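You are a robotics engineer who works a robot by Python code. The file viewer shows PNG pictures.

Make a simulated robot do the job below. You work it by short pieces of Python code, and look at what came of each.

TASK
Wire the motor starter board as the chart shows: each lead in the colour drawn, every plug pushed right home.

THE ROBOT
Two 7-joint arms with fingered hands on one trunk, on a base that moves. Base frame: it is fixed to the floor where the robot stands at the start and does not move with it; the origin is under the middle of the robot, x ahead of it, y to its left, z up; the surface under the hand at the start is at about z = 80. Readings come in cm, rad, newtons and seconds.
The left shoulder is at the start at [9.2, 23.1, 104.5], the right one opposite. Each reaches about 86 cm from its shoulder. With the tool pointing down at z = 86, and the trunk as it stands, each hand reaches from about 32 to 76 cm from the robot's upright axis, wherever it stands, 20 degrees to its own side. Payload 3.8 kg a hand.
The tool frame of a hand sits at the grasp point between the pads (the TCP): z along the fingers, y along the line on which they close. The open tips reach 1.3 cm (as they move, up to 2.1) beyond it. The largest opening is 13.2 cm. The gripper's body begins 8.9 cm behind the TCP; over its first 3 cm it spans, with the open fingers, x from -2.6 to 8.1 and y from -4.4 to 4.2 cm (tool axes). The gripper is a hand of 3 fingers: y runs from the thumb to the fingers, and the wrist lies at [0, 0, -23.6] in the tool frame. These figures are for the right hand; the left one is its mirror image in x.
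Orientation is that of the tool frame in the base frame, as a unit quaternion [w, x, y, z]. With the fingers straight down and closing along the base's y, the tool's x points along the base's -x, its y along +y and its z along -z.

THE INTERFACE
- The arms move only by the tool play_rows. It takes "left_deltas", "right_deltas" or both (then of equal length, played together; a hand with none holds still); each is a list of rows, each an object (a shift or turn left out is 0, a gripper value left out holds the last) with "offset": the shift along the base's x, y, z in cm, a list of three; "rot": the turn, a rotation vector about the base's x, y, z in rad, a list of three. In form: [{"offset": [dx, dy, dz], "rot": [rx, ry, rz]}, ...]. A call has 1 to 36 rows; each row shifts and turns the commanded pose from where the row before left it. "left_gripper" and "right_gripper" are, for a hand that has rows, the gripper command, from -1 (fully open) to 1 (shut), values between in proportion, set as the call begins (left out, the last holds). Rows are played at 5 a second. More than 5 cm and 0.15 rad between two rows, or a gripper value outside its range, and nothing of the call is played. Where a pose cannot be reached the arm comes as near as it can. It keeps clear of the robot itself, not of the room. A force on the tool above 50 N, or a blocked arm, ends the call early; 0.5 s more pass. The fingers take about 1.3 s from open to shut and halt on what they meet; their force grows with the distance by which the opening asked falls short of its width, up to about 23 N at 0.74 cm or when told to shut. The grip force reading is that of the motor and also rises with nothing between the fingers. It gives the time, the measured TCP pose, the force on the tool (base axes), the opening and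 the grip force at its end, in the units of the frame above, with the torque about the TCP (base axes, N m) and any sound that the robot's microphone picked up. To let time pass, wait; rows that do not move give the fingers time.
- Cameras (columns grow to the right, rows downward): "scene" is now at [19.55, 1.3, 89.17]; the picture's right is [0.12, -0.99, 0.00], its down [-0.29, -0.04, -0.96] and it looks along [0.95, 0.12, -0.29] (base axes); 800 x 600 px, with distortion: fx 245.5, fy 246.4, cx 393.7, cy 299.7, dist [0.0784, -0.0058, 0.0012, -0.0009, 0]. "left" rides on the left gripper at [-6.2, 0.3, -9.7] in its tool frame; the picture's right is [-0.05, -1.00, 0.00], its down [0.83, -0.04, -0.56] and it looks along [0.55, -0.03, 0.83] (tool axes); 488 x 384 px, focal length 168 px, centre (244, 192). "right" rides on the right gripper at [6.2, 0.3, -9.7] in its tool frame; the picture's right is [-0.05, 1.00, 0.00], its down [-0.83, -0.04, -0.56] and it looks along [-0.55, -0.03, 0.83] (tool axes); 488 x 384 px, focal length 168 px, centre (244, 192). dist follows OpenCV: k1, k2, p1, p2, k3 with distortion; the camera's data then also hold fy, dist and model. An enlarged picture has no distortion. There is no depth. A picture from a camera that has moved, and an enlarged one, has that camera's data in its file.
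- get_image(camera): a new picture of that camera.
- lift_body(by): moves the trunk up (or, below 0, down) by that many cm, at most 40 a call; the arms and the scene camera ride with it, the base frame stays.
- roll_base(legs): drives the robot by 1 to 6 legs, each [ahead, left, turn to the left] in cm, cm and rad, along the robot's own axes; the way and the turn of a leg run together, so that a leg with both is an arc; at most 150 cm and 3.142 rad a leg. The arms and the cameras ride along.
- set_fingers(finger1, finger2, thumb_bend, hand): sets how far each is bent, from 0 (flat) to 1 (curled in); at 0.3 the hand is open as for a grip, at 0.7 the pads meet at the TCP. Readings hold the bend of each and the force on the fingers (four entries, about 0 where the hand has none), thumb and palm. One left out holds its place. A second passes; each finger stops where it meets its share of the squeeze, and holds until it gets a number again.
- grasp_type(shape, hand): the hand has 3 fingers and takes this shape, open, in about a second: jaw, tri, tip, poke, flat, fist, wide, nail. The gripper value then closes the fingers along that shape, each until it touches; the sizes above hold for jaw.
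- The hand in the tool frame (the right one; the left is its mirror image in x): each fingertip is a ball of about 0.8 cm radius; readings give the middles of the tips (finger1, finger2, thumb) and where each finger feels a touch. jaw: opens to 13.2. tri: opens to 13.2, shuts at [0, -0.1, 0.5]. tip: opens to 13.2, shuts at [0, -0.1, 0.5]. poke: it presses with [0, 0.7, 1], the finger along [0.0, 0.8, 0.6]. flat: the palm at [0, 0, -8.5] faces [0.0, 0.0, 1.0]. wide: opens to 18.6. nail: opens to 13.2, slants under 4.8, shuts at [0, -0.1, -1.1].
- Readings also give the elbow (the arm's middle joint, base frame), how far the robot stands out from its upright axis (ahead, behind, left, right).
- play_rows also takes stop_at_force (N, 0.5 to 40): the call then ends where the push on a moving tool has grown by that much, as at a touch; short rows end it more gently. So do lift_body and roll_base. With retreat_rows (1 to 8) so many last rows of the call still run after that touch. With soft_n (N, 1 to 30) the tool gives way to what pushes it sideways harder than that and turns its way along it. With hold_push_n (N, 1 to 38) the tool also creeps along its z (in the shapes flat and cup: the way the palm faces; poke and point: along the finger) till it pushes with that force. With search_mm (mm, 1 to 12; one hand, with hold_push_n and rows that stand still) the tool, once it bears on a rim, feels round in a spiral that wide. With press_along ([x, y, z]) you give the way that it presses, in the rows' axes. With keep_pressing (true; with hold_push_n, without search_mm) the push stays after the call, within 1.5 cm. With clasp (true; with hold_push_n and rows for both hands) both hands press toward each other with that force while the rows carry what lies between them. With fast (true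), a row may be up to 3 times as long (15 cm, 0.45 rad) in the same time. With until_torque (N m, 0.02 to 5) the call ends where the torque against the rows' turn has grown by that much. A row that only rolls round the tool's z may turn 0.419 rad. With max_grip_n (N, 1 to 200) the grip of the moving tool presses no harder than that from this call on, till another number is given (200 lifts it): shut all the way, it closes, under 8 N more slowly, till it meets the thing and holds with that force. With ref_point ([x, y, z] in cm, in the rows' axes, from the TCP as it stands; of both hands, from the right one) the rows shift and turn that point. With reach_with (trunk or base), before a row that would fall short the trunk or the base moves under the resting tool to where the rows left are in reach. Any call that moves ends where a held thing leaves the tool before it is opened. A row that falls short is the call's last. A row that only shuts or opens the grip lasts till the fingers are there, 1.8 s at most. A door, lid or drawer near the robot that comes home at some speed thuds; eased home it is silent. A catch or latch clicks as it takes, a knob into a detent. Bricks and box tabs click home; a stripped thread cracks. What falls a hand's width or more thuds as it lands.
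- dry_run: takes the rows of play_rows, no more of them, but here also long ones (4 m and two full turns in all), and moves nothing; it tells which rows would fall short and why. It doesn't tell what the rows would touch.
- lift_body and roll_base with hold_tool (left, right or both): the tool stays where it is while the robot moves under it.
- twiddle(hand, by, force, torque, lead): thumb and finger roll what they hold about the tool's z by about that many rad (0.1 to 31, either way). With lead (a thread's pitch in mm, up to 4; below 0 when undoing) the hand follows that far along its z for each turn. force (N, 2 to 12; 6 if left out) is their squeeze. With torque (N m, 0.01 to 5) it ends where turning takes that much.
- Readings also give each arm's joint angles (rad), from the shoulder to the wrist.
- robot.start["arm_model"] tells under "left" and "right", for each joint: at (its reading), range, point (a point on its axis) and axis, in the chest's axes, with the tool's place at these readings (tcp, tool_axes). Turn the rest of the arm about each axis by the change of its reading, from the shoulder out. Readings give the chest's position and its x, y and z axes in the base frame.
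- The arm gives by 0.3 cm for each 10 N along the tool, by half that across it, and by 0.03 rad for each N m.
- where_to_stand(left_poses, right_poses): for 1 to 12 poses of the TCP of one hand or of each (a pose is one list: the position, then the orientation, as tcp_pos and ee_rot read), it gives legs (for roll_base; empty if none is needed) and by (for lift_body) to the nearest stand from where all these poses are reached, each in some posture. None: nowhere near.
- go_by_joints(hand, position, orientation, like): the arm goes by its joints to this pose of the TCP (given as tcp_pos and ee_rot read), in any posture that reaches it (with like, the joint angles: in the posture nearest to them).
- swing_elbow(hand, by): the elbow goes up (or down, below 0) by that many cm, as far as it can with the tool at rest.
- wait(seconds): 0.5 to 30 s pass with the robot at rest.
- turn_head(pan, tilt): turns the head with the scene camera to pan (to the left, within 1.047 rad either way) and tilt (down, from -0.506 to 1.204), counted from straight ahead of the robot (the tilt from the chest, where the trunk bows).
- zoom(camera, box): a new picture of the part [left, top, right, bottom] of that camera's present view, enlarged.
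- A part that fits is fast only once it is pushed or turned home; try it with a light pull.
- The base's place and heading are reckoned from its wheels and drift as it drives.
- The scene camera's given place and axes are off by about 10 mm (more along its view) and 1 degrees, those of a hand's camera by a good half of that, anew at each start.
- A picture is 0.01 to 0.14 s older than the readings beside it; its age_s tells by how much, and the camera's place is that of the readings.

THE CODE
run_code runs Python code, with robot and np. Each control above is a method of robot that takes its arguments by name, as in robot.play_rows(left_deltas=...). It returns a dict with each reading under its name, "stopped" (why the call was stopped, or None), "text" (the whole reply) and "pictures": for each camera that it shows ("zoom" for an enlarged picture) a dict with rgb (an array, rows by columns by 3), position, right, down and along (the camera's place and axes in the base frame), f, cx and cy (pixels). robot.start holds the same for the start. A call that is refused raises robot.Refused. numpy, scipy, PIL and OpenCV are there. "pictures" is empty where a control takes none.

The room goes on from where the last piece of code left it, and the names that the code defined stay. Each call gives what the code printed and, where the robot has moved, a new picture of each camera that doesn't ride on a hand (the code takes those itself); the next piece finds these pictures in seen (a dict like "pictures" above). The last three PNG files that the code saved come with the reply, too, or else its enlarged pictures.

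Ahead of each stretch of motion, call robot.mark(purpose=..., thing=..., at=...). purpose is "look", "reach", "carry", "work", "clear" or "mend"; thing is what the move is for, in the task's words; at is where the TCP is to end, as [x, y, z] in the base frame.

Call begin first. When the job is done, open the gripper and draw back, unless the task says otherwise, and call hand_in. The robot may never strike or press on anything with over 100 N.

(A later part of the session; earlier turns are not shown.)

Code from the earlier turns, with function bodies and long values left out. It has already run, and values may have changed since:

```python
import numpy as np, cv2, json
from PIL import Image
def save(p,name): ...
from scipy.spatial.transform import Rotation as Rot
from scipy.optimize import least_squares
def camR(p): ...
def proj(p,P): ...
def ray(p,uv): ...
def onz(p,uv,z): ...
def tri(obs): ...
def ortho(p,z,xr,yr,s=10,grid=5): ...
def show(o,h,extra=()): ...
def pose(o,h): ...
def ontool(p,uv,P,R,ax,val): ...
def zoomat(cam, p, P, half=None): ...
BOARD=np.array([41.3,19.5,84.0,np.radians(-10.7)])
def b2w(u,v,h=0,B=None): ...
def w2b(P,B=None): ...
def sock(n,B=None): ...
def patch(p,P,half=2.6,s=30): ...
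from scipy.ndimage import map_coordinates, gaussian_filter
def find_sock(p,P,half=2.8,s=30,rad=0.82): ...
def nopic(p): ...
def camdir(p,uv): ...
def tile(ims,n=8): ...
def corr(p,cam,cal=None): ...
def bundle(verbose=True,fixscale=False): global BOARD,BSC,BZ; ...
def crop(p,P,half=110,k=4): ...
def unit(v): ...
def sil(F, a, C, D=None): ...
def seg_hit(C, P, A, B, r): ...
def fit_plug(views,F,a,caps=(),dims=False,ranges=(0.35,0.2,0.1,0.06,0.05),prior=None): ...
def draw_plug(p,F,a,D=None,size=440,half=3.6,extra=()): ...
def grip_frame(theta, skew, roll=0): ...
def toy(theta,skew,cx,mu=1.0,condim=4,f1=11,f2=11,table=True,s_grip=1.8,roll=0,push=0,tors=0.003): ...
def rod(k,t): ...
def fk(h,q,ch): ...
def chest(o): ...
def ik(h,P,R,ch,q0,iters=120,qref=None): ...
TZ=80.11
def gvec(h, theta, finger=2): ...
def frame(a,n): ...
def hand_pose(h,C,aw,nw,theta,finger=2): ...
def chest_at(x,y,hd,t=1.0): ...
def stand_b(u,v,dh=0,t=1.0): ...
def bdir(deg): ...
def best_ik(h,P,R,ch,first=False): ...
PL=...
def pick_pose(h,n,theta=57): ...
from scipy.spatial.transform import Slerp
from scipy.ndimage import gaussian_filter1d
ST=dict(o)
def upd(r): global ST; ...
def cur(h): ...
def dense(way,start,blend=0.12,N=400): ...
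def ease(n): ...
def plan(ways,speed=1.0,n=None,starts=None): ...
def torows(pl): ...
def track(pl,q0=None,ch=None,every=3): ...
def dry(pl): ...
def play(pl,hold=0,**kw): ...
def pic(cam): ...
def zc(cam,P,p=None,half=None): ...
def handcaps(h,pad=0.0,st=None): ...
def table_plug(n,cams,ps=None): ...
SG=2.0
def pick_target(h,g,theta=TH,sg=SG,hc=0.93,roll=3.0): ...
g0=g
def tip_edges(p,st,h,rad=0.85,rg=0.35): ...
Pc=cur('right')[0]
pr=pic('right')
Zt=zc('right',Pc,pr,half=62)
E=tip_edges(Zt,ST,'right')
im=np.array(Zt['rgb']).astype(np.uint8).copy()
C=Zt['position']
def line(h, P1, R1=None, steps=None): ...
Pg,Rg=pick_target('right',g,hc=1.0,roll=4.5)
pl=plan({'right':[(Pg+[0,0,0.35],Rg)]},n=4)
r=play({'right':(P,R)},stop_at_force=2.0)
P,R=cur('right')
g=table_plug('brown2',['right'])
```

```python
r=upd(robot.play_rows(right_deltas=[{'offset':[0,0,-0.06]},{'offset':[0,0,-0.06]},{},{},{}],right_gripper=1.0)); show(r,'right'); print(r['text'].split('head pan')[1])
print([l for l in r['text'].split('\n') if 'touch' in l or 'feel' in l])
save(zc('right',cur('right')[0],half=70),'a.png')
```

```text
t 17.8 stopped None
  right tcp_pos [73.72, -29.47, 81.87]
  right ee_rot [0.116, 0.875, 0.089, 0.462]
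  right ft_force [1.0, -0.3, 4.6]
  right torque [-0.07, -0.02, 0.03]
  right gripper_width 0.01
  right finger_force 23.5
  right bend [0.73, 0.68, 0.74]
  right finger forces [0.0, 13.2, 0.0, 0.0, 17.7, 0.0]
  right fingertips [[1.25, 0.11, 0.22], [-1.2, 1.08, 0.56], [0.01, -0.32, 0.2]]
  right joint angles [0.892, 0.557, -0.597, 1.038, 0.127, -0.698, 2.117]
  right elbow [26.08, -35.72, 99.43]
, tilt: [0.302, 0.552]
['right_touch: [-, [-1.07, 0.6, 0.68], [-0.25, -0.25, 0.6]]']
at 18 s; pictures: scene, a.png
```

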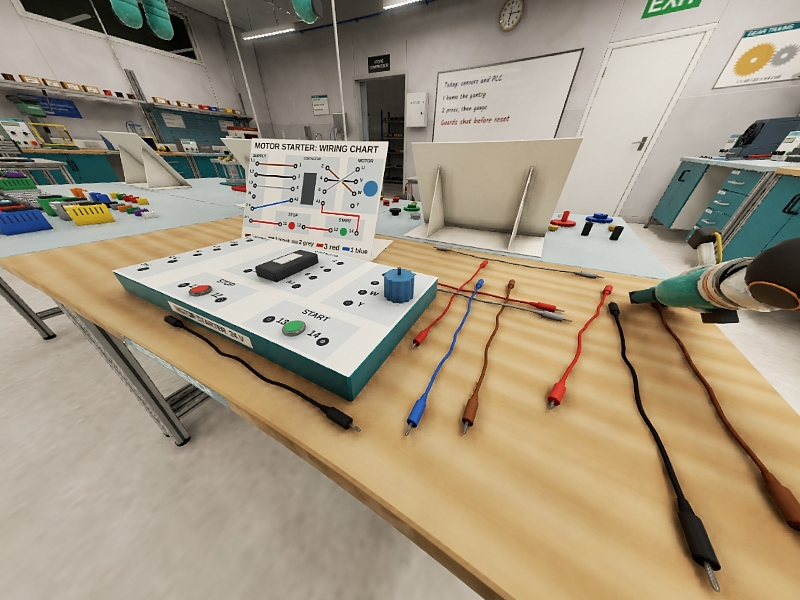

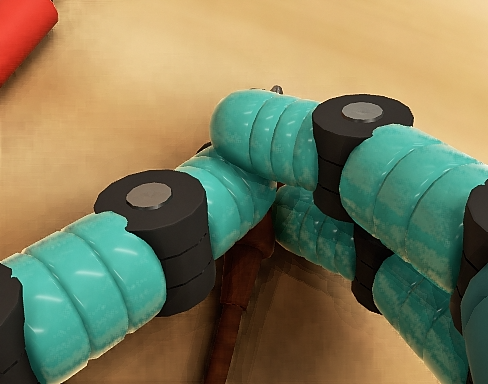

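```python
r=upd(robot.wait(seconds=0.5)); print([l for l in r['text'].split('\n') if l.startswith('right')])
save(zc('scene',[74,-30,81]),'a.png'); save(zc('right',[74,-30,81],half=45),'b.png')
```

```text
['right_tcp_pos: [73.72, -29.48, 81.87]', 'right_ee_rot: [0.116, 0.875, 0.089, 0.462]', 'right_ft_force: [0.7, -1.4, 5.0]', 'right_mean force: [1.13, -1.52, 4.38]', 'right_torque: [-0.05, -0.02, 0.02]', 'right_gripper_width: 0.01', 'right_finger_force: 23.0', 'right_shape: tip', 'right_bend: [0.73, 0.68, 0.74]', 'right_finger forces: [0.0, 13.1, 0.0, 0.0, 17.8, 0.1]', 'right_fingertips: [[1.25, 0.11, 0.22], [-1.2, 1.08, 0.56], [0.01, -0.32, 0.2]]', 'right_touch: [-, [-1.09, 0.56, 0.69], [-0.17, -0.24, 0.63]]', 'right_joint angles: [0.892, 0.559, -0.597, 1.038, 0.127, -0.7, 2.117]', 'right_elbow: [26.08, -35.72, 99.43]']
at 18 s; pictures: scene, a.png, b.png
```

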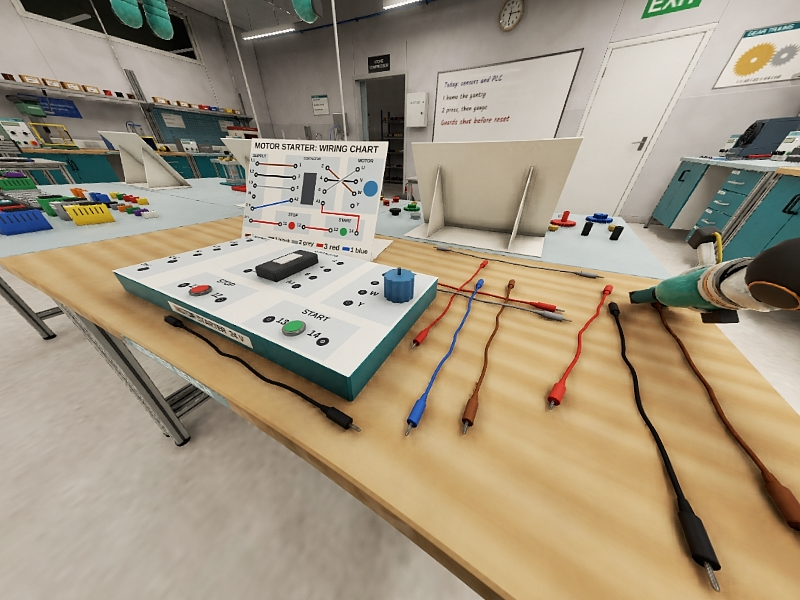

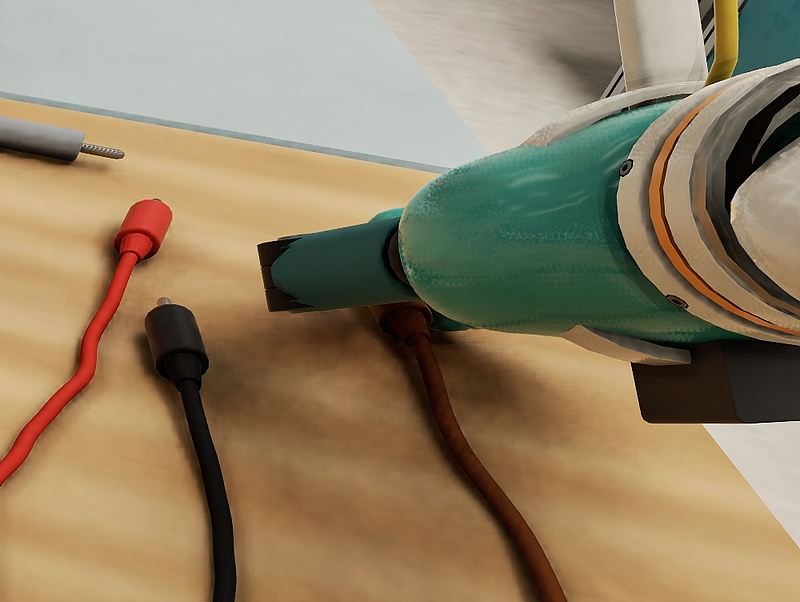

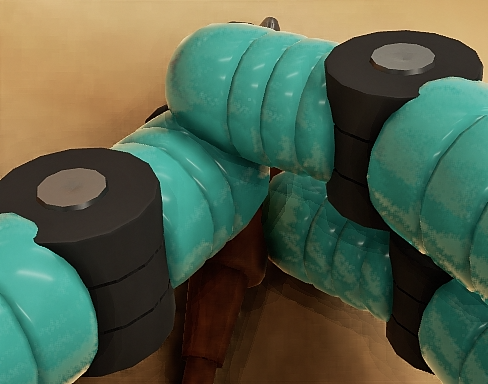

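```python
Za=zc('scene',[74,-30,81]); Zb=zc('right',[74,-30,81],half=45)
P,R=cur('right')
Q,e=tri([(Za,(418,338)),(Zb,(205,358))]); print(Q,e,R.T@(Q-P))
for z in (80.5,80.6,80.7):
    t=onz(Zb,(271,19),z); q=onz(Zb,(205,358),z); print(z,np.round(t,2),np.round(q,2),np.linalg.norm(t-q).round(2),np.round(R.T@(t-P),2),np.round(R.T@(q-P),2))
print([np.round(P+R@np.array(t),2) for t in ST['right_fingertips']],[np.round(P+R@np.array(t),2) for t in ([-1.08,0.58,0.685],[-0.2,-0.245,0.615])])
# grey plug near by: fit in this view and in the scene view, for the bench height
for n in ('grey2R','red3','black2'):
    gg=table_plug(n,['right']); gg=table_plug(n,['scene','right'])
```

```text
[ 71.85479046 -29.46882341  80.77599165] [0.13, 0.13] [-1.89838849 -0.41315579 -0.94942576]
80.5 [ 77.11 -30.5   80.5 ] [ 71.85 -29.64  80.5 ] 5.34 [0.54 0.75 3.69] [-2.16 -0.33 -0.78]
80.6 [ 77.05 -30.48  80.6 ] [ 71.83 -29.62  80.6 ] 5.29 [0.59 0.75 3.57] [-2.09 -0.32 -0.86]
80.7 [ 76.98 -30.45  80.7 ] [ 71.81 -29.6   80.7 ] 5.24 [0.64 0.75 3.46] [-2.02 -0.31 -0.93]
[array([ 74.6 , -29.28,  82.77]), array([ 73.57, -30.9 ,  80.93]), array([ 73.88, -29.2 ,  81.68])] [array([ 73.71, -30.4 ,  80.81]), array([ 74.11, -29.37,  81.31])]
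grey2R F [ 83.52 -24.25  80.68] a [-0.291 -0.955  0.06 ] [67] 0.26
grey2R F [ 83.98 -24.31  80.61] a [-0.097 -0.995  0.029] [47, 42] 0.63
red3 F [ 78.35 -24.84  80.53] a [ 0.904 -0.427  0.007] [61] 0.16
red3 F [ 78.71 -24.76  80.12] a [ 0.895 -0.444  0.03 ] [35, 60] 0.53
black2 F [ 70.43 -23.43  81.7 ] a [ 0.903 -0.306  0.302] [23] 0.17
black2 F [ 70.71 -22.89  80.39] a [ 0.981 -0.192 -0.001] [40, 28] 0.34
at 18 s; pictures: fit.png
```

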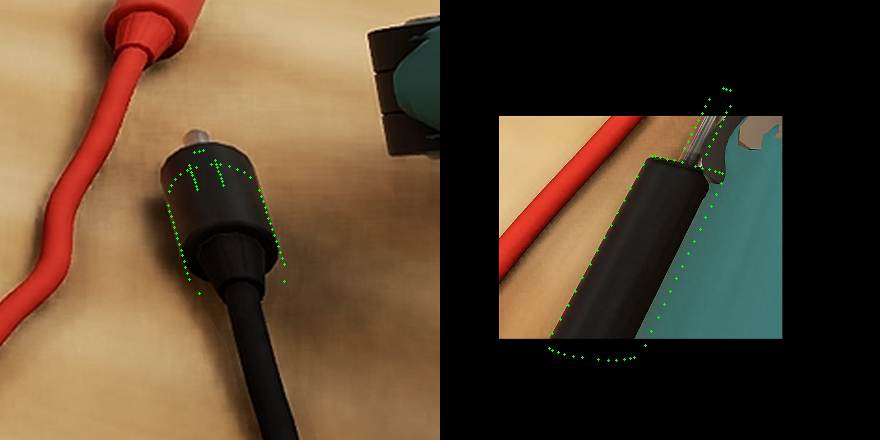

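```python
TF=np.array([0,-1.02,0.42]); FF=np.array([-1.2,0.95,0.55])   # tips in the finished pinch (right hand)
def mir(h,v): return np.array(v,float)*(np.array([-1,1,1.]) if h=='left' else 1)
def pinch_vecs(h,theta,finger=2):
    Ff=FF*np.array([1 if finger==2 else -1,1,1]); u=unit(Ff-TF); z=unit(np.array([0,0,1.])-u*u[2]); e=unit(np.array([1.,0,0])-u*u[0]-z*z[0])
    th=np.radians(theta); a=np.sin(th)*z+np.cos(th)*e; n=-np.cos(th)*z+np.sin(th)*e
    c=TF+u*np.linalg.norm(Ff-TF)*0.53
    return mir(h,a),mir(h,n),mir(h,u),mir(h,c)
def pick_target(h,g,theta=60,sg=2.1,hT=0.95,hF=0.82,gap=1.55):
    a,n,u,c=pinch_vecs(h,theta); L=np.linalg.norm(FF-TF); ro=np.arcsin((hF-hT)/L)
    n2=n*np.cos(ro)+u*np.sin(ro); aw=unit([g['a'][0],g['a'][1],0])
    R=frame(aw,np.array([0,0,1.]))@frame(a,n2).T
    uw=R@u; uw[2]=0; uw=unit(uw); T=g['F']-aw*sg-uw*gap; T[2]=TZ+hT
    return T-R@mir(h,TF),R
def tips(h):
    P,R=cur(h); return np.array([P+R@np.array(t) for t in ST[h+'_fingertips']])
TZ=80.15
gq=dict(F=np.array([75.62,-30.2,80.75]),a=unit([0.984,-0.175,0]))
Pg,Rg=pick_target('right',gq)
print(Pg,cur('right')[0],np.degrees(Rot.from_matrix(Rg@cur('right')[1].T).as_rotvec()))
for t in ([0,-1.83,.36],TF,[-1.2,1.77,.51],FF): print(np.round(Pg+Rg@np.array(t),2))
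robot.mark(purpose='mend',thing='brown lead: grip the plug anew, lower',at=[float(x) for x in Pg])
pl=line('right',Pg+[0,0,0.5],Rg,[0,0.15,0.55,1.0,1.0])
r=play(pl,right_gripper=0.71); print(tips('right').round(2))
def table_plug(n,cams,ps=None,ranges=(0.6,0.4,0.25,0.12,0.07,0.05)):
    c,d=PL[n]; a=unit([d[0],d[1],0]); C=np.array([c[0],c[1],TZ+0.6])
    V=[zq(cam,C,(ps or {}).get(cam)) for cam in cams]
    g=fit_plug(V,C+a*1.4,a,caps=handcaps('right',0.05)+handcaps('left',0.05),ranges=ranges,prior=lambda F,a:[(F[2]-TZ-0.6)/0.3,a[2]/0.03])
    print(n,'F',np.round(g['F'],2),'a',np.round(g['a'],3),g['n'],round(g['med'],2))
    Image.fromarray(np.hstack([draw_plug(p,g['F'],g['a']) for p in V])).save('fit.png'); g['V']=V
    PL[n]=((g['F']-g['a']*1.4)[:2],g['a'][:2]); return g
def zq(cam,C,p=None,size=3.6):
    p=pic(cam) if p is None else p
    W,H=(800,600) if cam=='scene' else (488,384)
    dist=(np.array(C)-p['position'])@np.array(p['along']); return zc(cam,C,p,half=min(W/2-1,max(W/12,size*p['f']/dist*W/H)))
g=table_plug('brown2',['right'])
```

```text
[ 73.53097172 -29.15181425  81.74500373] [ 73.72 -29.48  81.87] [-8.56183363 -1.52777554  1.37304282]
[ 73.72 -27.56  80.79]
[ 73.82 -28.31  81.1 ]
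[ 73.44 -31.31  81.34]
[ 73.42 -30.58  80.97]
right at [ 73.47 -29.14  81.95] off [-0.06  0.01 -0.3 ] ang 0.19 F [0.3, -0.2, 0.4] q [ 0.88  0.54 -0.62  1.06 -0.03 -0.74  2.13]
[[ 74.68 -30.33  83.32]
 [ 73.38 -31.31  81.61]
 [ 73.75 -27.64  80.96]]
brown2 F [ 75.62 -30.1   80.63] a [ 0.982 -0.187  0.008] [59] 0.14
at 21 s; pictures: scene, fit.png
```

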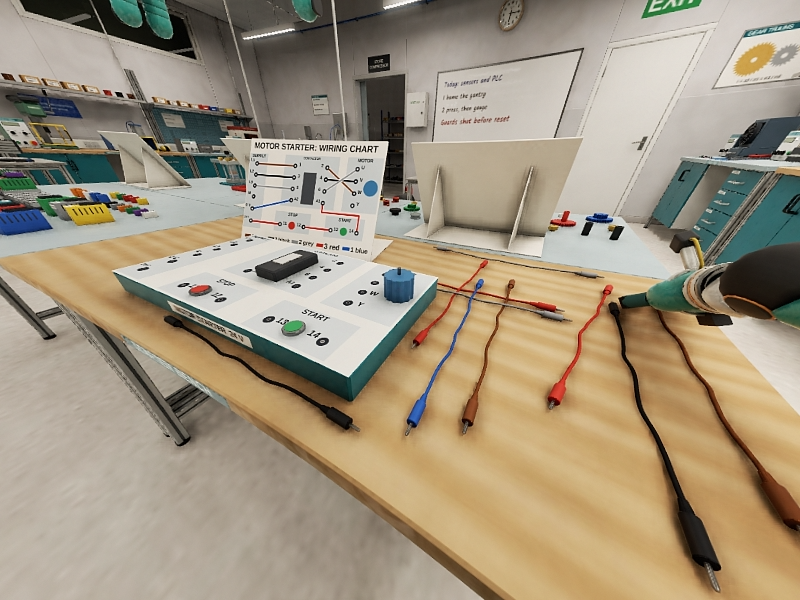

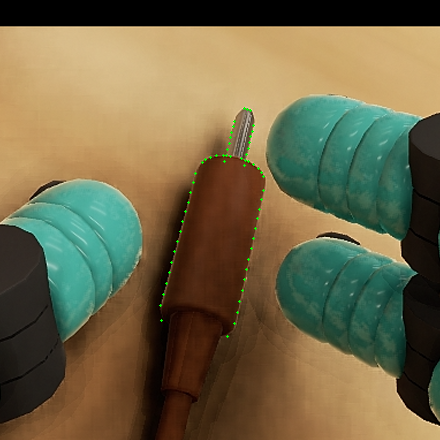

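```python
print(ST['right_finger forces'])
r=upd(robot.set_fingers(thumb_bend=0.692,hand='right')); print(r['right_fingertips'],r['right_finger forces'],r['right_bend'],r['stopped']); print(tips('right').round(2))
TZ=80.05
Pg,Rg=pick_target('right',g,hT=0.93,hF=0.81,gap=1.5)
print(np.round(Pg-cur('right')[0],2))
r=play(line('right',Pg,Rg,[0.5,0.85,1.0]),hold=1); print(tips('right').round(2),r['right_finger forces'],r.get('right_touch'))
g=table_plug('brown2',['right'])
```

```text
[0.0, 0.1, 0.1, 0.0, 0.0, 0.0]
[[1.21, 1.73, 0.55], [-1.15, 1.81, 0.48], [0.01, -1.09, 0.42]] [0.0, 0.0, 0.0, 0.0, 0.0, 0.1] [0.65, 0.64, 0.68] None
[[ 74.68 -30.37  83.32]
 [ 73.38 -31.35  81.61]
 [ 73.77 -28.27  81.28]]
[ 0.07  0.11 -0.32]
right at [ 73.53 -29.01  81.67] off [-0.01  0.06  0.04] ang 0.43 F [-0.4, 0.0, 0.1] q [ 0.88  0.52 -0.62  1.04 -0.06 -0.74  2.14]
[[ 74.73 -30.2   83.05]
 [ 73.43 -31.18  81.34]
 [ 73.82 -28.19  81.07]] [0.0, 0.0, 0.1, 0.1, 0.8, 0.0] [None, None, [-0.53, -1.22, 1.48]]
brown2 F [ 75.61 -30.05  80.61] a [ 0.982 -0.19   0.004] [42] 0.22
at 23 s; pictures: scene, fit.png
```

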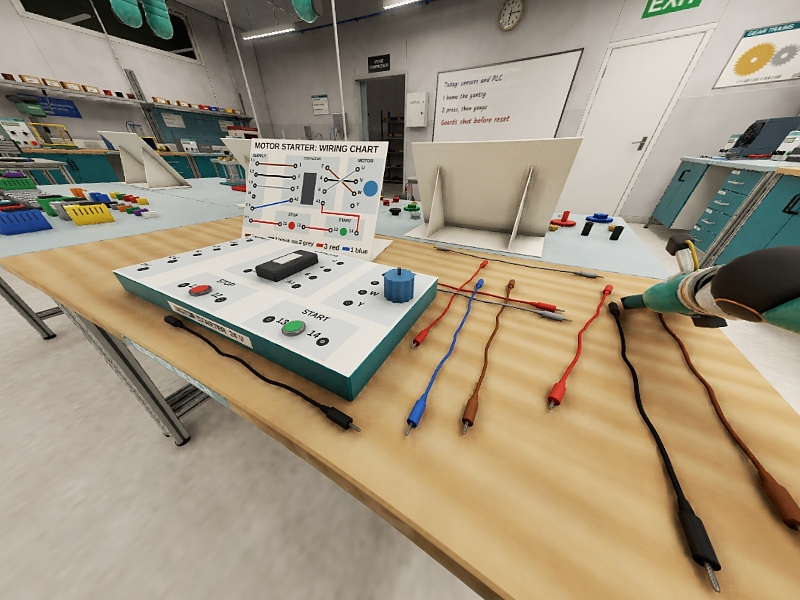

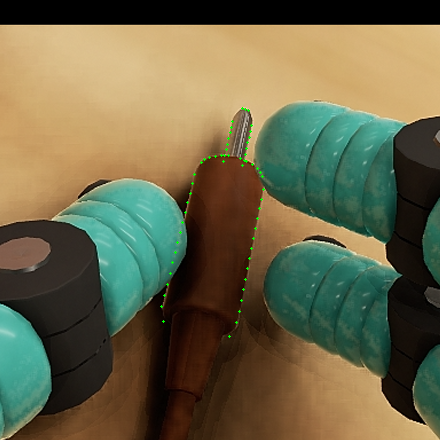

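```python
def fing(h):
    print(h,'tips',ST[h+'_fingertips'],'bend',ST[h+'_bend'],'forces',ST[h+'_finger forces'],'touch',LAST.get(h+'_touch'),'F',LAST.get(h+'_mean force',LAST[h+'_ft_force']),'grip',ST[h+'_finger_force'])
_upd=upd
def upd(r):
    global LAST
    LAST=r; return _upd(r)
r=upd(robot.set_fingers(finger2=0.73,hand='right')); fing('right'); print(tips('right').round(2), r['stopped'])
g=table_plug('brown2',['right'],ranges=(0.4,0.25,0.12,0.07,0.05))
P,R=cur('right')
for t in tips('right'):
    d=t-g['F']; s=d@g['a']; pp=d-s*g['a']; print('s',round(s,2),'dist',np.linalg.norm(pp).round(2),'up',pp[2].round(2))
```

```text
right tips [[1.21, 1.73, 0.55], [-1.2, 0.55, 0.28], [0.03, -1.27, 0.82]] bend [0.65, 0.72, 0.7] forces [0.0, 7.8, 0.1, 0.1, 9.7, 0.0] touch [None, [-0.96, 0.12, 0.71], [-0.46, -0.94, 0.99]] F [-0.5, -0.44, 3.29] grip 9.0
[[ 74.74 -30.06  83.36]
 [ 73.18 -29.89  81.17]
 [ 74.18 -27.86  81.05]] None
brown2 F [ 75.6  -29.83  80.48] a [ 0.927 -0.376  0.01 ] [40] 0.17
s -0.68 dist 2.93 up 2.89
s -2.21 dist 1.2 up 0.71
s -2.05 dist 1.42 up 0.59
at 24 s; pictures: scene, fit.png
```

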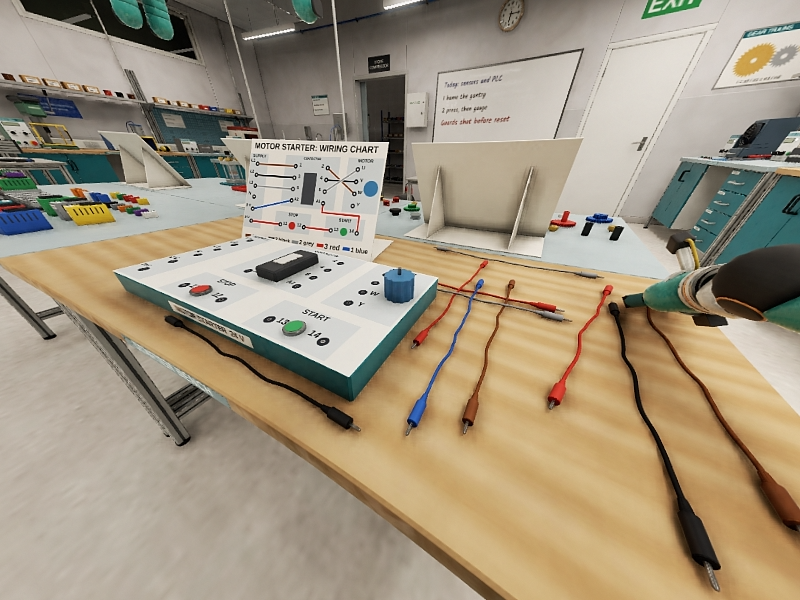

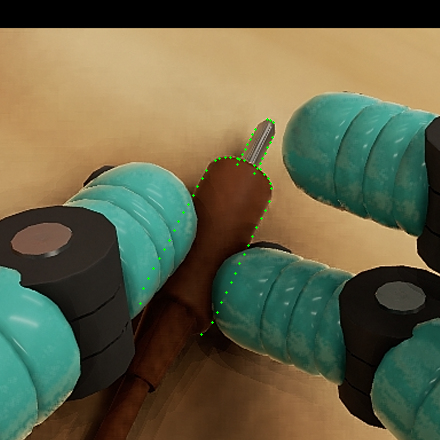

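```python
P,R=cur('right'); gt=(R.T@(g['F']-P),R.T@g['a']); print(np.round(gt,2))
robot.mark(purpose='carry',thing='brown lead',at=[float(x) for x in P+[0,0,3]])
r=upd(robot.play_rows(right_deltas=[{'offset':[0,0,z]} for z in (0.3,0.6,0.8,0.8,0.5)]+[{}]*2)); print(r['stopped']); fing('right')
def held(h,gt,cams,ranges=(0.4,0.25,0.12,0.07,0.05),name='fit.png',quiet=False):
    P,R=cur(h); F=P+R@gt[0]; a=R@gt[1]
    V=[zq(cam,F-a*0.7) for cam in cams]
    g=fit_plug(V,F,a,caps=handcaps('right',0.02)+handcaps('left',0.02),ranges=ranges); g['V']=V
    g['t']=(R.T@(g['F']-P),R.T@g['a'])
    if not quiet:
        print(h,'held F',np.round(g['F'],2),'a',np.round(g['a'],3),'tool',np.round(g['t'][0],2),np.round(g['t'][1],3),g['n'],round(g['med'],2))
        out=[]
        for t in tips(h):
            d=t-g['F']; s=d@g['a']; out.append((round(float(s),2),round(float(np.linalg.norm(d-s*g['a'])),2)))
        print('  tips (s,dist)',out)
    Image.fromarray(np.hstack([draw_plug(p,g['F'],g['a']) for p in V])).save(name)
    return g
g=held('right',gt,['right']); save(pic('right'),'r.png')
```

```text
[[-0.42  0.34  2.66]
 [ 0.35  0.4   0.85]]
stopped in row 5 (right hand): the held thing left the tool; the commanded pose is now the measured one
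right tips [[1.21, 1.73, 0.55], [-1.24, 0.34, 0.22], [0.04, -1.1, 0.38]] bend [0.65, 0.73, 0.68] forces [0.0, 0.1, 0.1, 0.1, 0.0, 0.0] touch None F [-0.4, -0.4, 0.6] grip 0.0
right held F [ 76.56 -30.39  80.81] a [ 0.973 -0.056 -0.226] tool [-0.77  0.33  4.13] [0.324 0.006 0.946] [19] 0.46
  tips (s,dist) [(-2.73, 3.35), (-3.85, 0.82), (-3.29, 2.43)]
at 26 s; pictures: scene, fit.png, r.png
```

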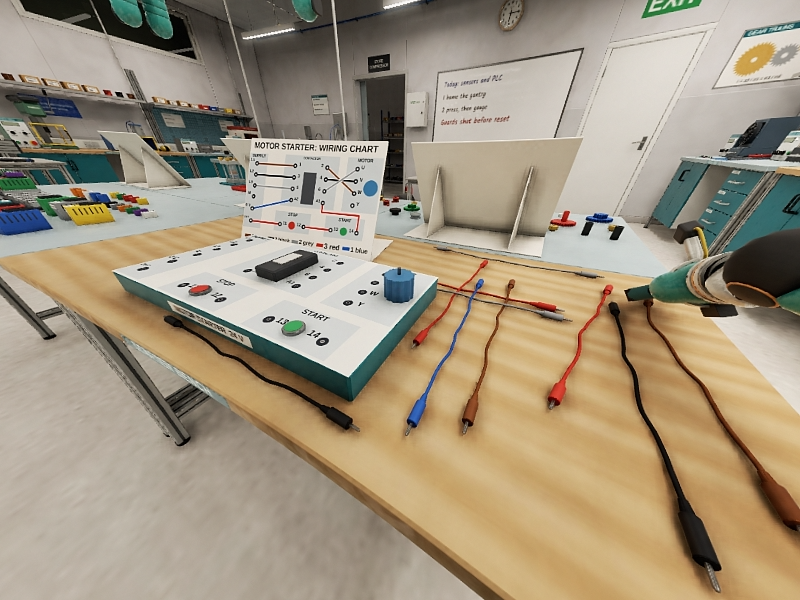

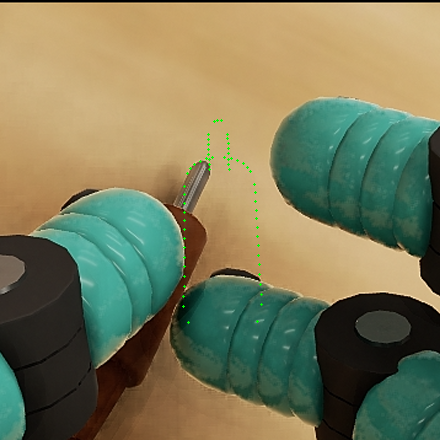

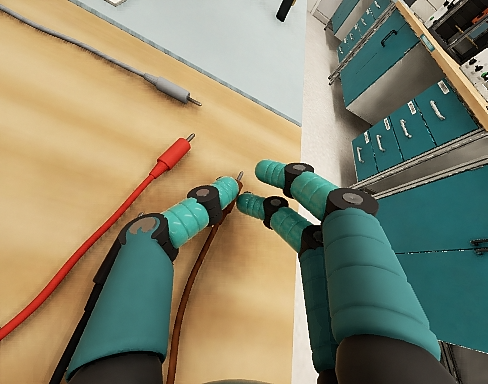

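```python
PL['brown2n']=((40.3,-23.0),(-0.98,0.16))
def top_pose(h,C,aw,z):
    aw=unit([aw[0],aw[1],0]); x=aw if h=='right' else -aw; zt=np.array([0,0,-1.]); R=np.stack([x,np.cross(zt,x),zt],1)
    return np.array([C[0],C[1],z]),R
Ph,Rh=top_pose('right',*PL['brown2n'],TZ+7)
P0,R0_=cur('right'); rv=Rot.from_matrix(Rh@R0_.T).as_rotvec(); print(rv,np.linalg.norm(rv))
def via(R0,R1,f,longway=False):
    rv=Rot.from_matrix(R1@R0.T).as_rotvec(); an=np.linalg.norm(rv)
    if longway: rv=rv/an*(an-2*np.pi)
    return Rot.from_rotvec(rv*f).as_matrix()@R0
for lw in (False,True):
    pl=plan({'right':[(P0+[-3,0.5,5],via(R0_,Rh,0.06,lw)),((P0+Ph)/2+[0,0,6],via(R0_,Rh,0.53,lw)),(Ph,Rh)]}); track(pl); print(dry(pl))
```

```text
[-1.26125385  0.60740471  2.35705148] 2.741421797123452
right rows 24 margin 0.5 err 0.0 q [ 1.25  1.18 -1.24  2.01  1.43 -1.4  -0.3 ] elbow [ 25. -48. 116.]
every row is in reach
right rows 30 margin 0.03 err 20.49 q [ 2.11 -0.37  2.54  2.36 -1.03 -1.25  2.97] elbow [ 27.  -2. 122.]
right hand would fall short: row 15, 16, 17, 18, 19, 20, 21, 22, 23, 24, 25, 26, 27, 28, 29, 30 (row 15: the arm would meet the robot's body; short by 0.3 cm and 0.035 rad; another posture of the arm reaches the last pose; with reach_with the robot looks for a place from which the rows are in reach)
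at 26 s; pictures: scene
```

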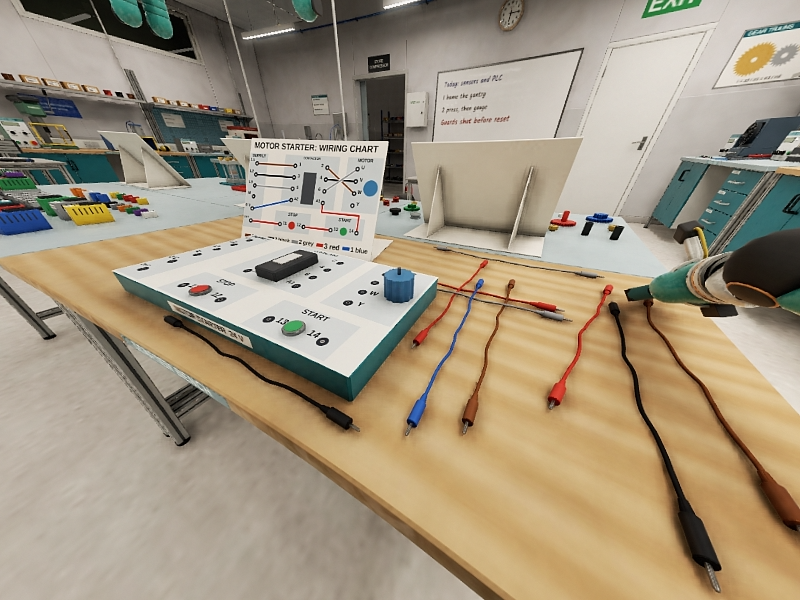

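```python
pl=plan({'right':[(P0+[-3,0.5,5],via(R0_,Rh,0.06)),((P0+Ph)/2+[0,0,6],via(R0_,Rh,0.53)),(Ph,Rh)]})
robot.mark(purpose='mend',thing='brown lead: take its near plug from above',at=[40.3,-23.0,80.5])
r=play(pl,right_gripper=0.0)
r=upd(robot.grasp_type(shape='nail',hand='right')); fing('right')
r=upd(robot.turn_head(pan=-0.3,tilt=0.55))
g=table_plug('brown2n',['right']); g=table_plug('brown2n',['scene','right'])
```

```text
right at [ 40.28 -22.97  87.09] off [-0.02  0.03  0.04] ang 0.38 F [0.1, -1.2, -0.1] q [ 1.26  1.19 -1.24  2.02  1.43 -1.38 -0.3 ]
right tips [[1.25, 7.21, 0.62], [-1.18, 7.32, 0.64], [0.01, -7.36, 0.58]] bend [0.31, 0.31, 0.32] forces [0.0, 0.0, 0.0, 0.1, 0.0, 0.1] touch None F [-0.1, 0.2, 0.3] grip 0.1
brown2n F [ 39.04 -22.66  80.54] a [-0.982  0.187  0.017] [67] 0.23
brown2n F [ 38.75 -22.59  81.01] a [-0.983  0.182  0.002] [67, 62] 0.26
at 33 s; pictures: scene, fit.png
```

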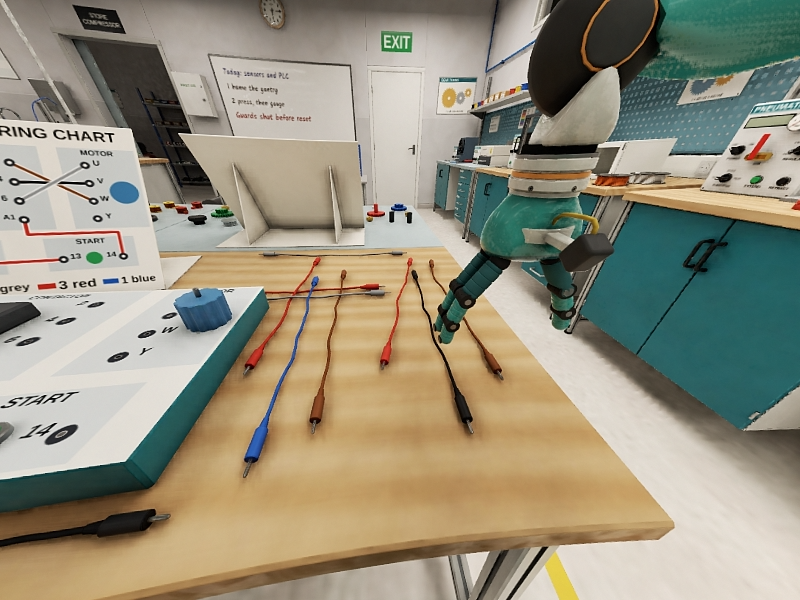

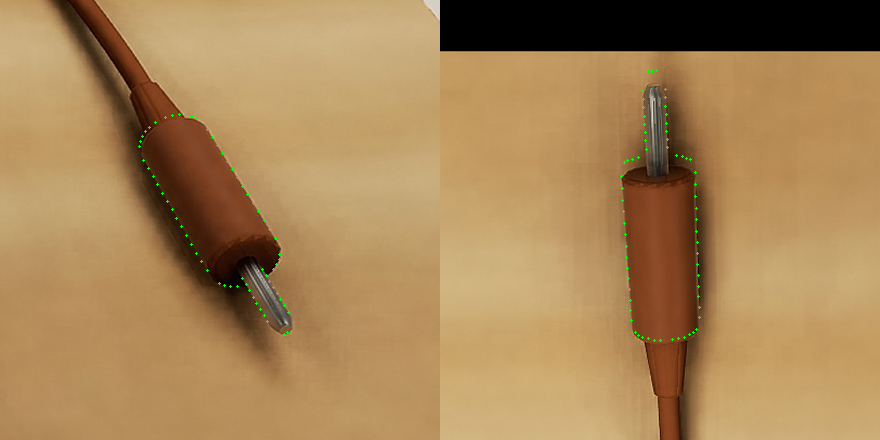

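```python
g=table_plug('brown2n',['right'])
C=g['F']-g['a']*1.39
Pg,Rg=top_pose('right',C,g['a'],TZ+0.4)
robot.mark(purpose='reach',thing='brown lead (for L1 to 1)',at=[float(x) for x in Pg])
r=play(line('right',Pg+[0,0,1.6],Rg,[0.1,0.25,0.45,0.65,0.85,0.95,1.0]),right_gripper=0.667); fing('right'); print(r['right_gripper_width'])
g=table_plug('brown2n',['right'])
save(zc('scene',Pg+[0,0,2]),'a.png')
```

```text
brown2n F [ 39.06 -22.67  80.47] a [-0.982  0.187  0.005] [67] 0.25
right at [ 40.44 -22.91  81.97] off [ 0.01  0.02 -0.08] ang 0.42 F [0.1, -0.1, -0.1] q [ 1.19  1.13 -1.28  1.95  1.34 -1.33 -0.29]
right tips [[1.19, 2.12, -1.1], [-1.22, 1.98, -1.06], [-0.02, -2.82, -1.19]] bend [0.67, 0.68, 0.42] forces [0.0, 0.0, 0.1, 0.1, 0.0, 0.0] touch None F [0.1, -0.1, -0.1] grip 0.1
2.56
brown2n F [ 39.04 -22.85  80.64] a [-0.982  0.187  0.035] [67] 0.33
at 35 s; pictures: scene, fit.png, a.png
```

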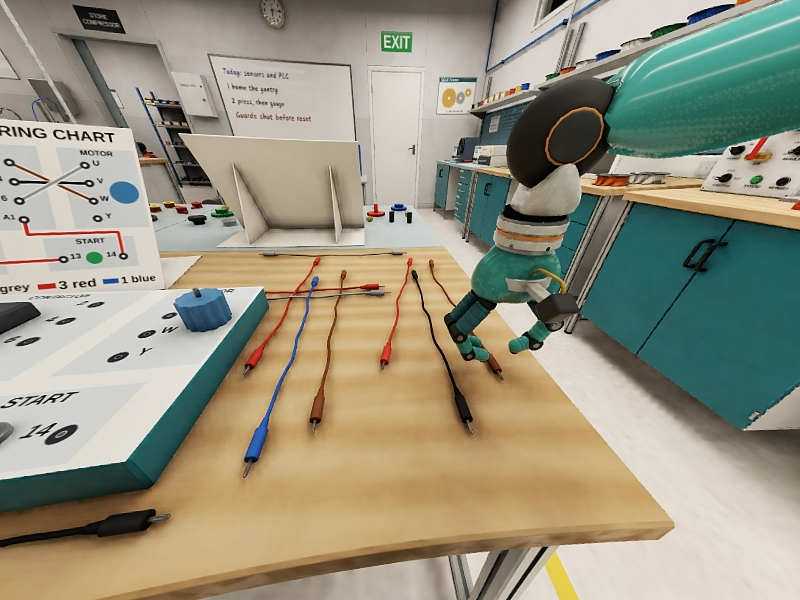

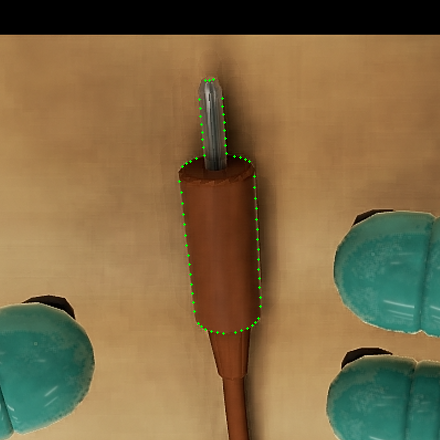

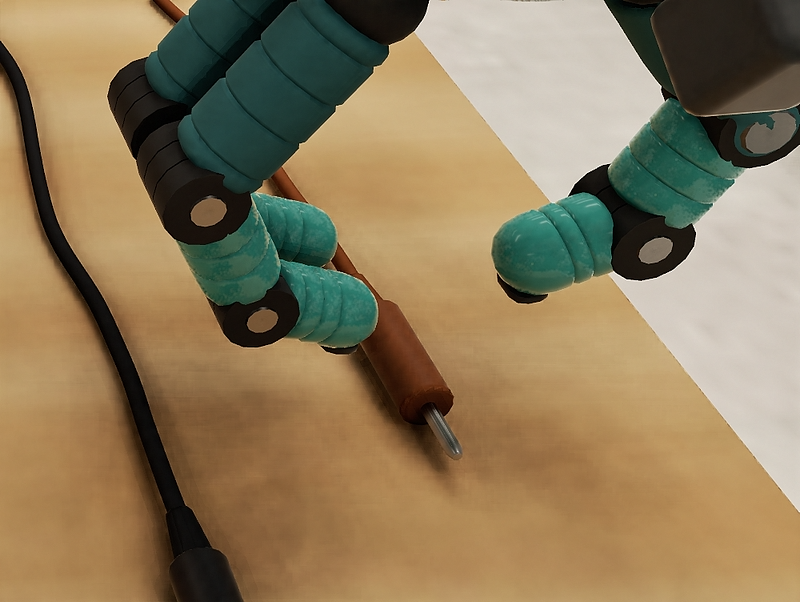

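```python
r=upd(robot.wait(seconds=0.5)) if False else None
C=g['F']-g['a']*1.35
Pg,Rg=top_pose('right',C,g['a'],TZ+0.3)
r=play(line('right',Pg,Rg,[0.35,0.7,0.9,1.0]),hold=0); fing('right')
r=upd(robot.play_rows(right_deltas=[{}]*3,hold_push_n=3)); print(r['stopped'],r['right_tcp_pos']); fing('right')
print([l for l in r['text'].split('\n') if not l.startswith(('left','right_'))])
```

```text
right at [ 40.42 -23.1   80.43] off [ 0.05 -0.    0.08] ang 0.27 F [0.0, -0.4, -0.6] q [ 1.16  1.11 -1.3   1.93  1.31 -1.3  -0.29]
right tips [[1.16, 1.91, -1.09], [-1.24, 1.92, -1.17], [-0.07, -1.94, -1.23]] bend [0.69, 0.69, 0.52] forces [0.0, 0.0, 0.0, 0.0, 0.0, 0.0] touch None F [0.0, -0.4, -0.6] grip 0.2
None [40.37, -23.04, 80.1]
right tips [[1.16, 1.91, -1.09], [-1.24, 1.92, -1.17], [-0.07, -1.94, -1.23]] bend [0.69, 0.69, 0.52] forces [0.1, 0.0, 0.0, 0.1, 0.0, 0.0] touch None F [0.2, 0.04, -0.23] grip 0.1
['clock: 37.2', "right joints allow a turn about the tool's z of: [3.665, -2.793]", 'trunk travel left (down, up): [-47.5, 0.6]', 'robot x, y, heading: [-0.2, -0.08, 0.002]', 'stands out: [52.2, 28.0, 51.8, 53.9]', 'chest position: [-1.14, 0.02, 117.9]', 'chest axes: [[0.9881, 0.0, -0.1538], [0.0, 1.0, 0.0], [0.1538, 0.0, 0.9881]]', 'head pan, tilt: [-0.298, 0.552]']
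at 37 s; pictures: scene
```

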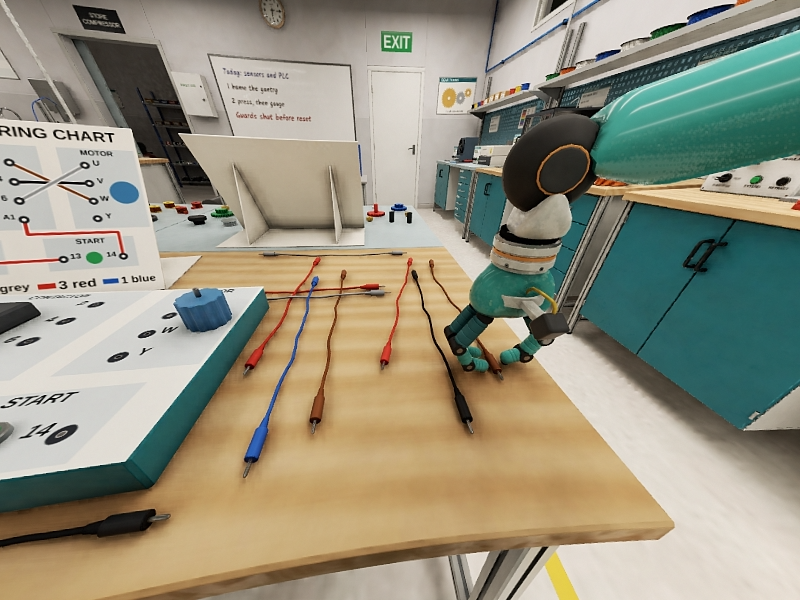

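```python
r=upd(robot.play_rows(right_deltas=[{}]*4,hold_push_n=3)); print(r['stopped'],r['right_tcp_pos']); fing('right')
if r['right_ft_force'][2]>1.5 or sum(r['right_finger forces'])>1.5:
    r=upd(robot.play_rows(right_deltas=[{}]*6,hold_push_n=3,max_grip_n=5,right_gripper=1.0)); print(r['stopped'],r['right_tcp_pos'],r['right_gripper_width']); fing('right')
Za=zc('scene',cur('right')[0]+[0,0,1]); save(Za,'a.png'); save(zq('right',cur('right')[0]+[0,0,0.6]),'b.png')
```

```text
None [40.42, -23.0, 79.75]
right tips [[1.16, 1.91, -1.09], [-1.24, 1.92, -1.17], [-0.07, -1.94, -1.23]] bend [0.69, 0.69, 0.52] forces [0.1, 0.1, 0.0, 0.0, 2.4, 0.0] touch [None, None, [-0.11, -1.76, -0.33]] F [0.22, 0.04, 0.03] grip 0.1
None [40.39, -23.08, 79.61] 0.93
right tips [[1.24, 1.13, -1.14], [-1.2, 1.21, -1.15], [-0.07, -1.47, -1.29]] bend [0.73, 0.73, 0.57] forces [2.4, 2.4, 0.0, 0.1, 3.1, 0.0] touch [[1.08, 0.74, -0.8], [-1.08, 0.83, -0.83], [0.0, -0.71, -1.05]] F [0.09, 0.06, 2.45] grip 5.2
at 40 s; pictures: scene, a.png, b.png
```

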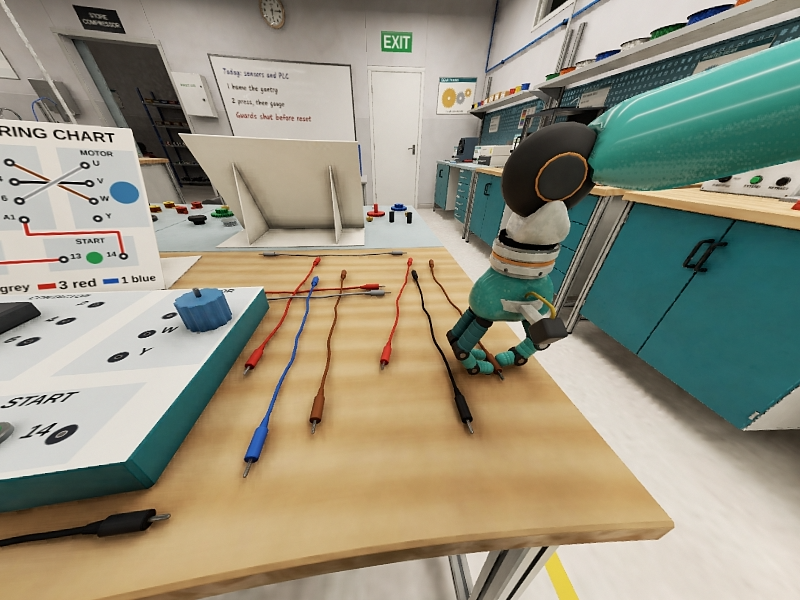

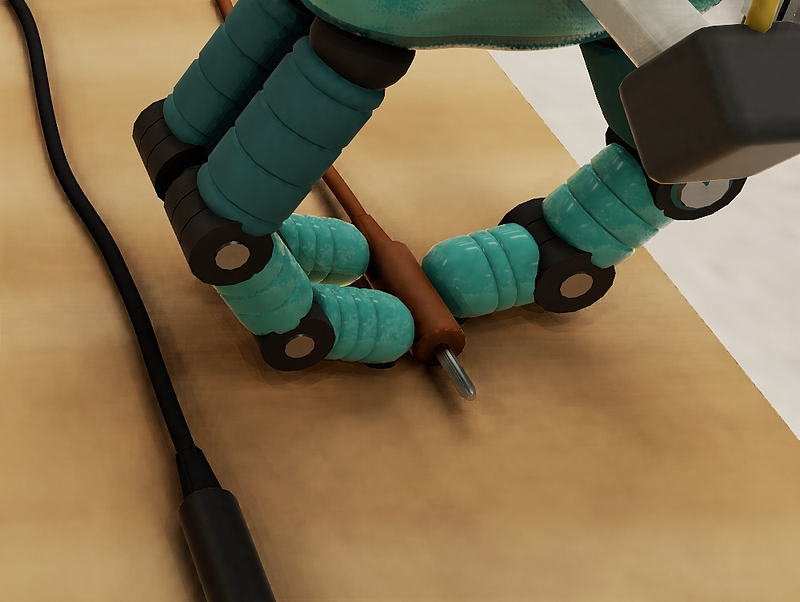

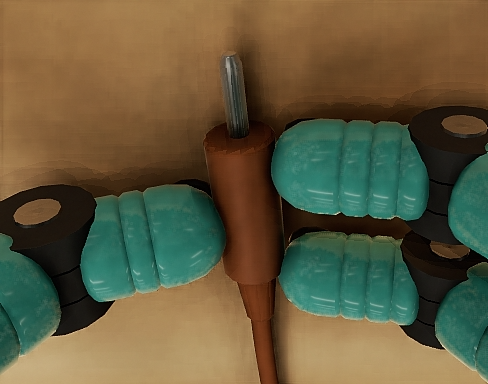

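```python
TZ=80.08
robot.mark(purpose='carry',thing='brown lead',at=[48.0,-24.0,122.0])
r=upd(robot.play_rows(right_deltas=[{'offset':[0,0,z]} for z in (0.5,0.8,0.8,0.8,0.8,0.8)])); print(r['stopped'],r['right_tcp_pos'],r['right_gripper_width']); fing('right')
gtR=(np.array([1.4,-0.1,-1.0]),np.array([1.,0,0])); g=held('right',gtR,['right']); gtR=g['t']
Za=zc('scene',cur('right')[0]+[3,0,1],half=110); save(Za,'a.png')
```

```text
None [40.49, -23.28, 84.18] 0.83
right tips [[1.24, 1.13, -1.14], [-1.21, 1.15, -1.17], [0.03, -1.39, -1.17]] bend [0.73, 0.73, 0.57] forces [2.1, 1.9, 0.0, 0.1, 3.9, 0.1] touch [[1.05, 0.39, -1.02], [-0.92, 0.48, -0.97], [0.04, -0.72, -1.07]] F [-0.7, 0.4, -0.1] grip 5.5
right held F [ 40.77 -23.78  81.59] a [-0.32  -0.185 -0.929] tool [-0.39 -0.44  2.59] [ 0.276 -0.241  0.93 ] [38] 0.54
  tips (s,dist) [(-3.4, 2.73), (-4.11, 0.68), (-3.15, 2.29)]
at 41 s; pictures: scene, fit.png, a.png
```

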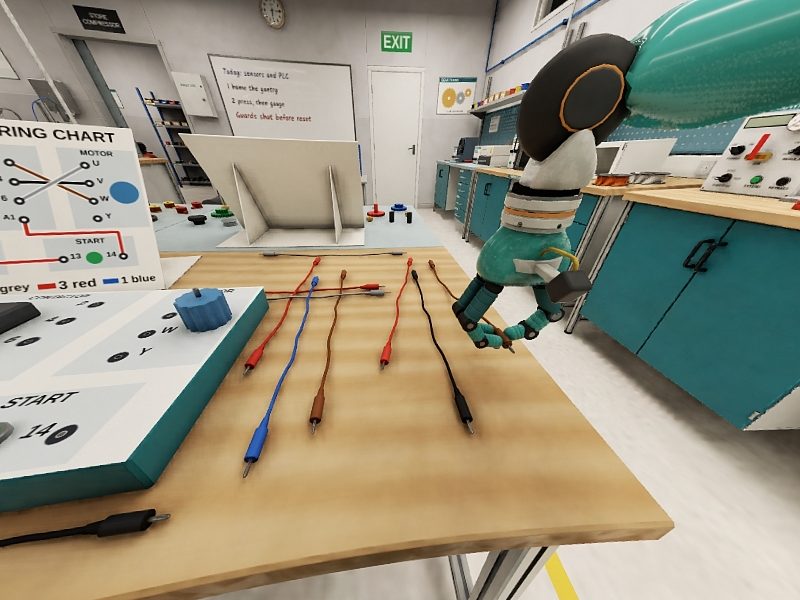

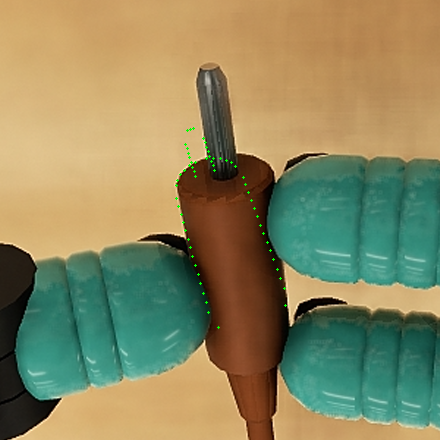

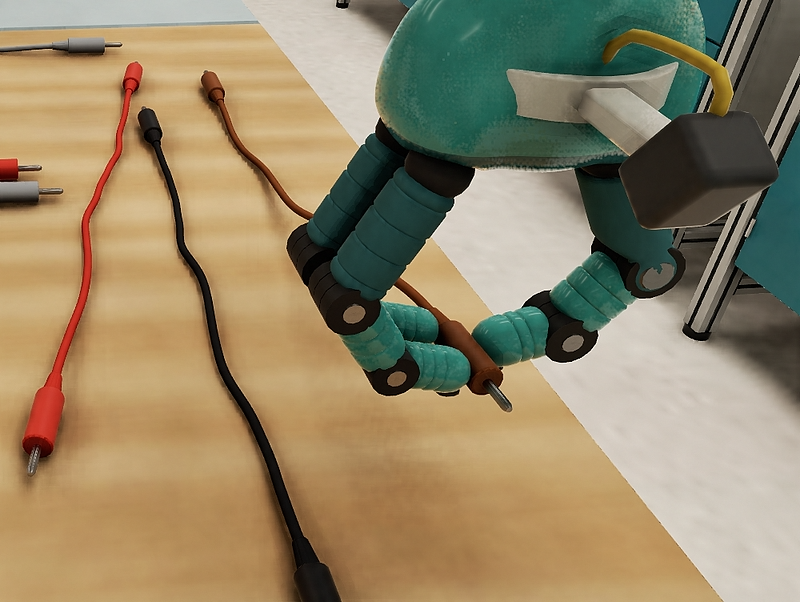

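```python
def air_pose(h,F,aw,nw,theta=60,sg=1.7,finger=1):
    a,n,u,c=pinch_vecs(h,theta,finger); R=frame(np.array(aw,float),np.array(nw,float))@frame(a,n).T
    return np.array(F)-unit(aw)*sg-R@c,R
DN=np.array([0,0,-1.])
def base_pose(): return np.array(ST['robot x, y, heading'],float)
WS=np.r_[b2w(14,-34)[:2],BOARD[3]]   # work stand
def rel(P,R,frm,to):
    # carry a pose that is fixed to the robot from stand frm to stand to
    Q=Rot.from_euler('z',to[2]-frm[2]).as_matrix(); return Q@(np.array(P)-np.r_[frm[:2],0])+np.r_[to[:2],0],Q@R
HB=b2w(16,7); 
PRh,RRh=air_pose('right',np.r_[HB[:2],126],DN,bdir(-35)); PLh,RLh=air_pose('left',np.r_[b2w(26,6)[:2],95],DN,bdir(45))
PR1,RR1=rel(PRh,RRh,WS,base_pose()); PL1,RL1=rel(PLh,RLh,WS,base_pose())
print(PR1,PL1,np.round(RR1,2),np.round(RL1,2),sep='\n')
P0,R0_=cur('right'); Pl0,Rl0=cur('left')
print(np.degrees(Rot.from_matrix(RR1@R0_.T).as_rotvec()),np.degrees(Rot.from_matrix(RL1@Rl0.T).as_rotvec()))
for lw in (False,True):
    pl=plan({'right':[(np.array([46,-24,100.]),via(R0_,RR1,0.2)),(np.array([49,-22,118.]),via(R0_,RR1,0.6)),(PR1,RR1)],
         'left':[((Pl0+PL1)/2+[4,4,0],via(Rl0,RL1,0.5,lw)),(PL1,RL1)]},speed=0.7)
    track(pl); print(dry(pl))
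```

```text
[ 41.19792237   1.82209736 128.37091654]
[40.20262325 12.10904183 97.37091654]
[[-0.92 -0.14  0.38]
 [-0.01  0.94  0.33]
 [-0.4   0.3  -0.86]]
[[ 0.9  -0.3   0.31]
 [-0.16 -0.91 -0.39]
 [ 0.4   0.3  -0.86]]
[ 16.82736092 -25.37047751  15.14229579] [-31.22731169  30.45708762 160.24295911]
right rows 34 margin 0.51 err 0.0 q [ 2.22  0.92 -1.13  1.75  1.88 -1.46 -0.2 ] elbow [ 27. -34. 139.]
left rows 34 margin 0.18 err 0.0 q [ 1.43  1.33 -1.26  2.34 -1.82  0.96  2.75] elbow [ 23.  49. 122.]
every row is in reach
right rows 40 margin 0.52 err 0.0 q [ 2.22  0.92 -1.13  1.75  1.88 -1.46 -0.2 ] elbow [ 27. -34. 139.]
left rows 40 margin 0.03 err 0.29 q [ 2.45  1.06 -2.54  2.32 -2.12  0.23 -2.97] elbow [ 23.  38. 141.]
every row is in reach
at 41 s; pictures: scene
```

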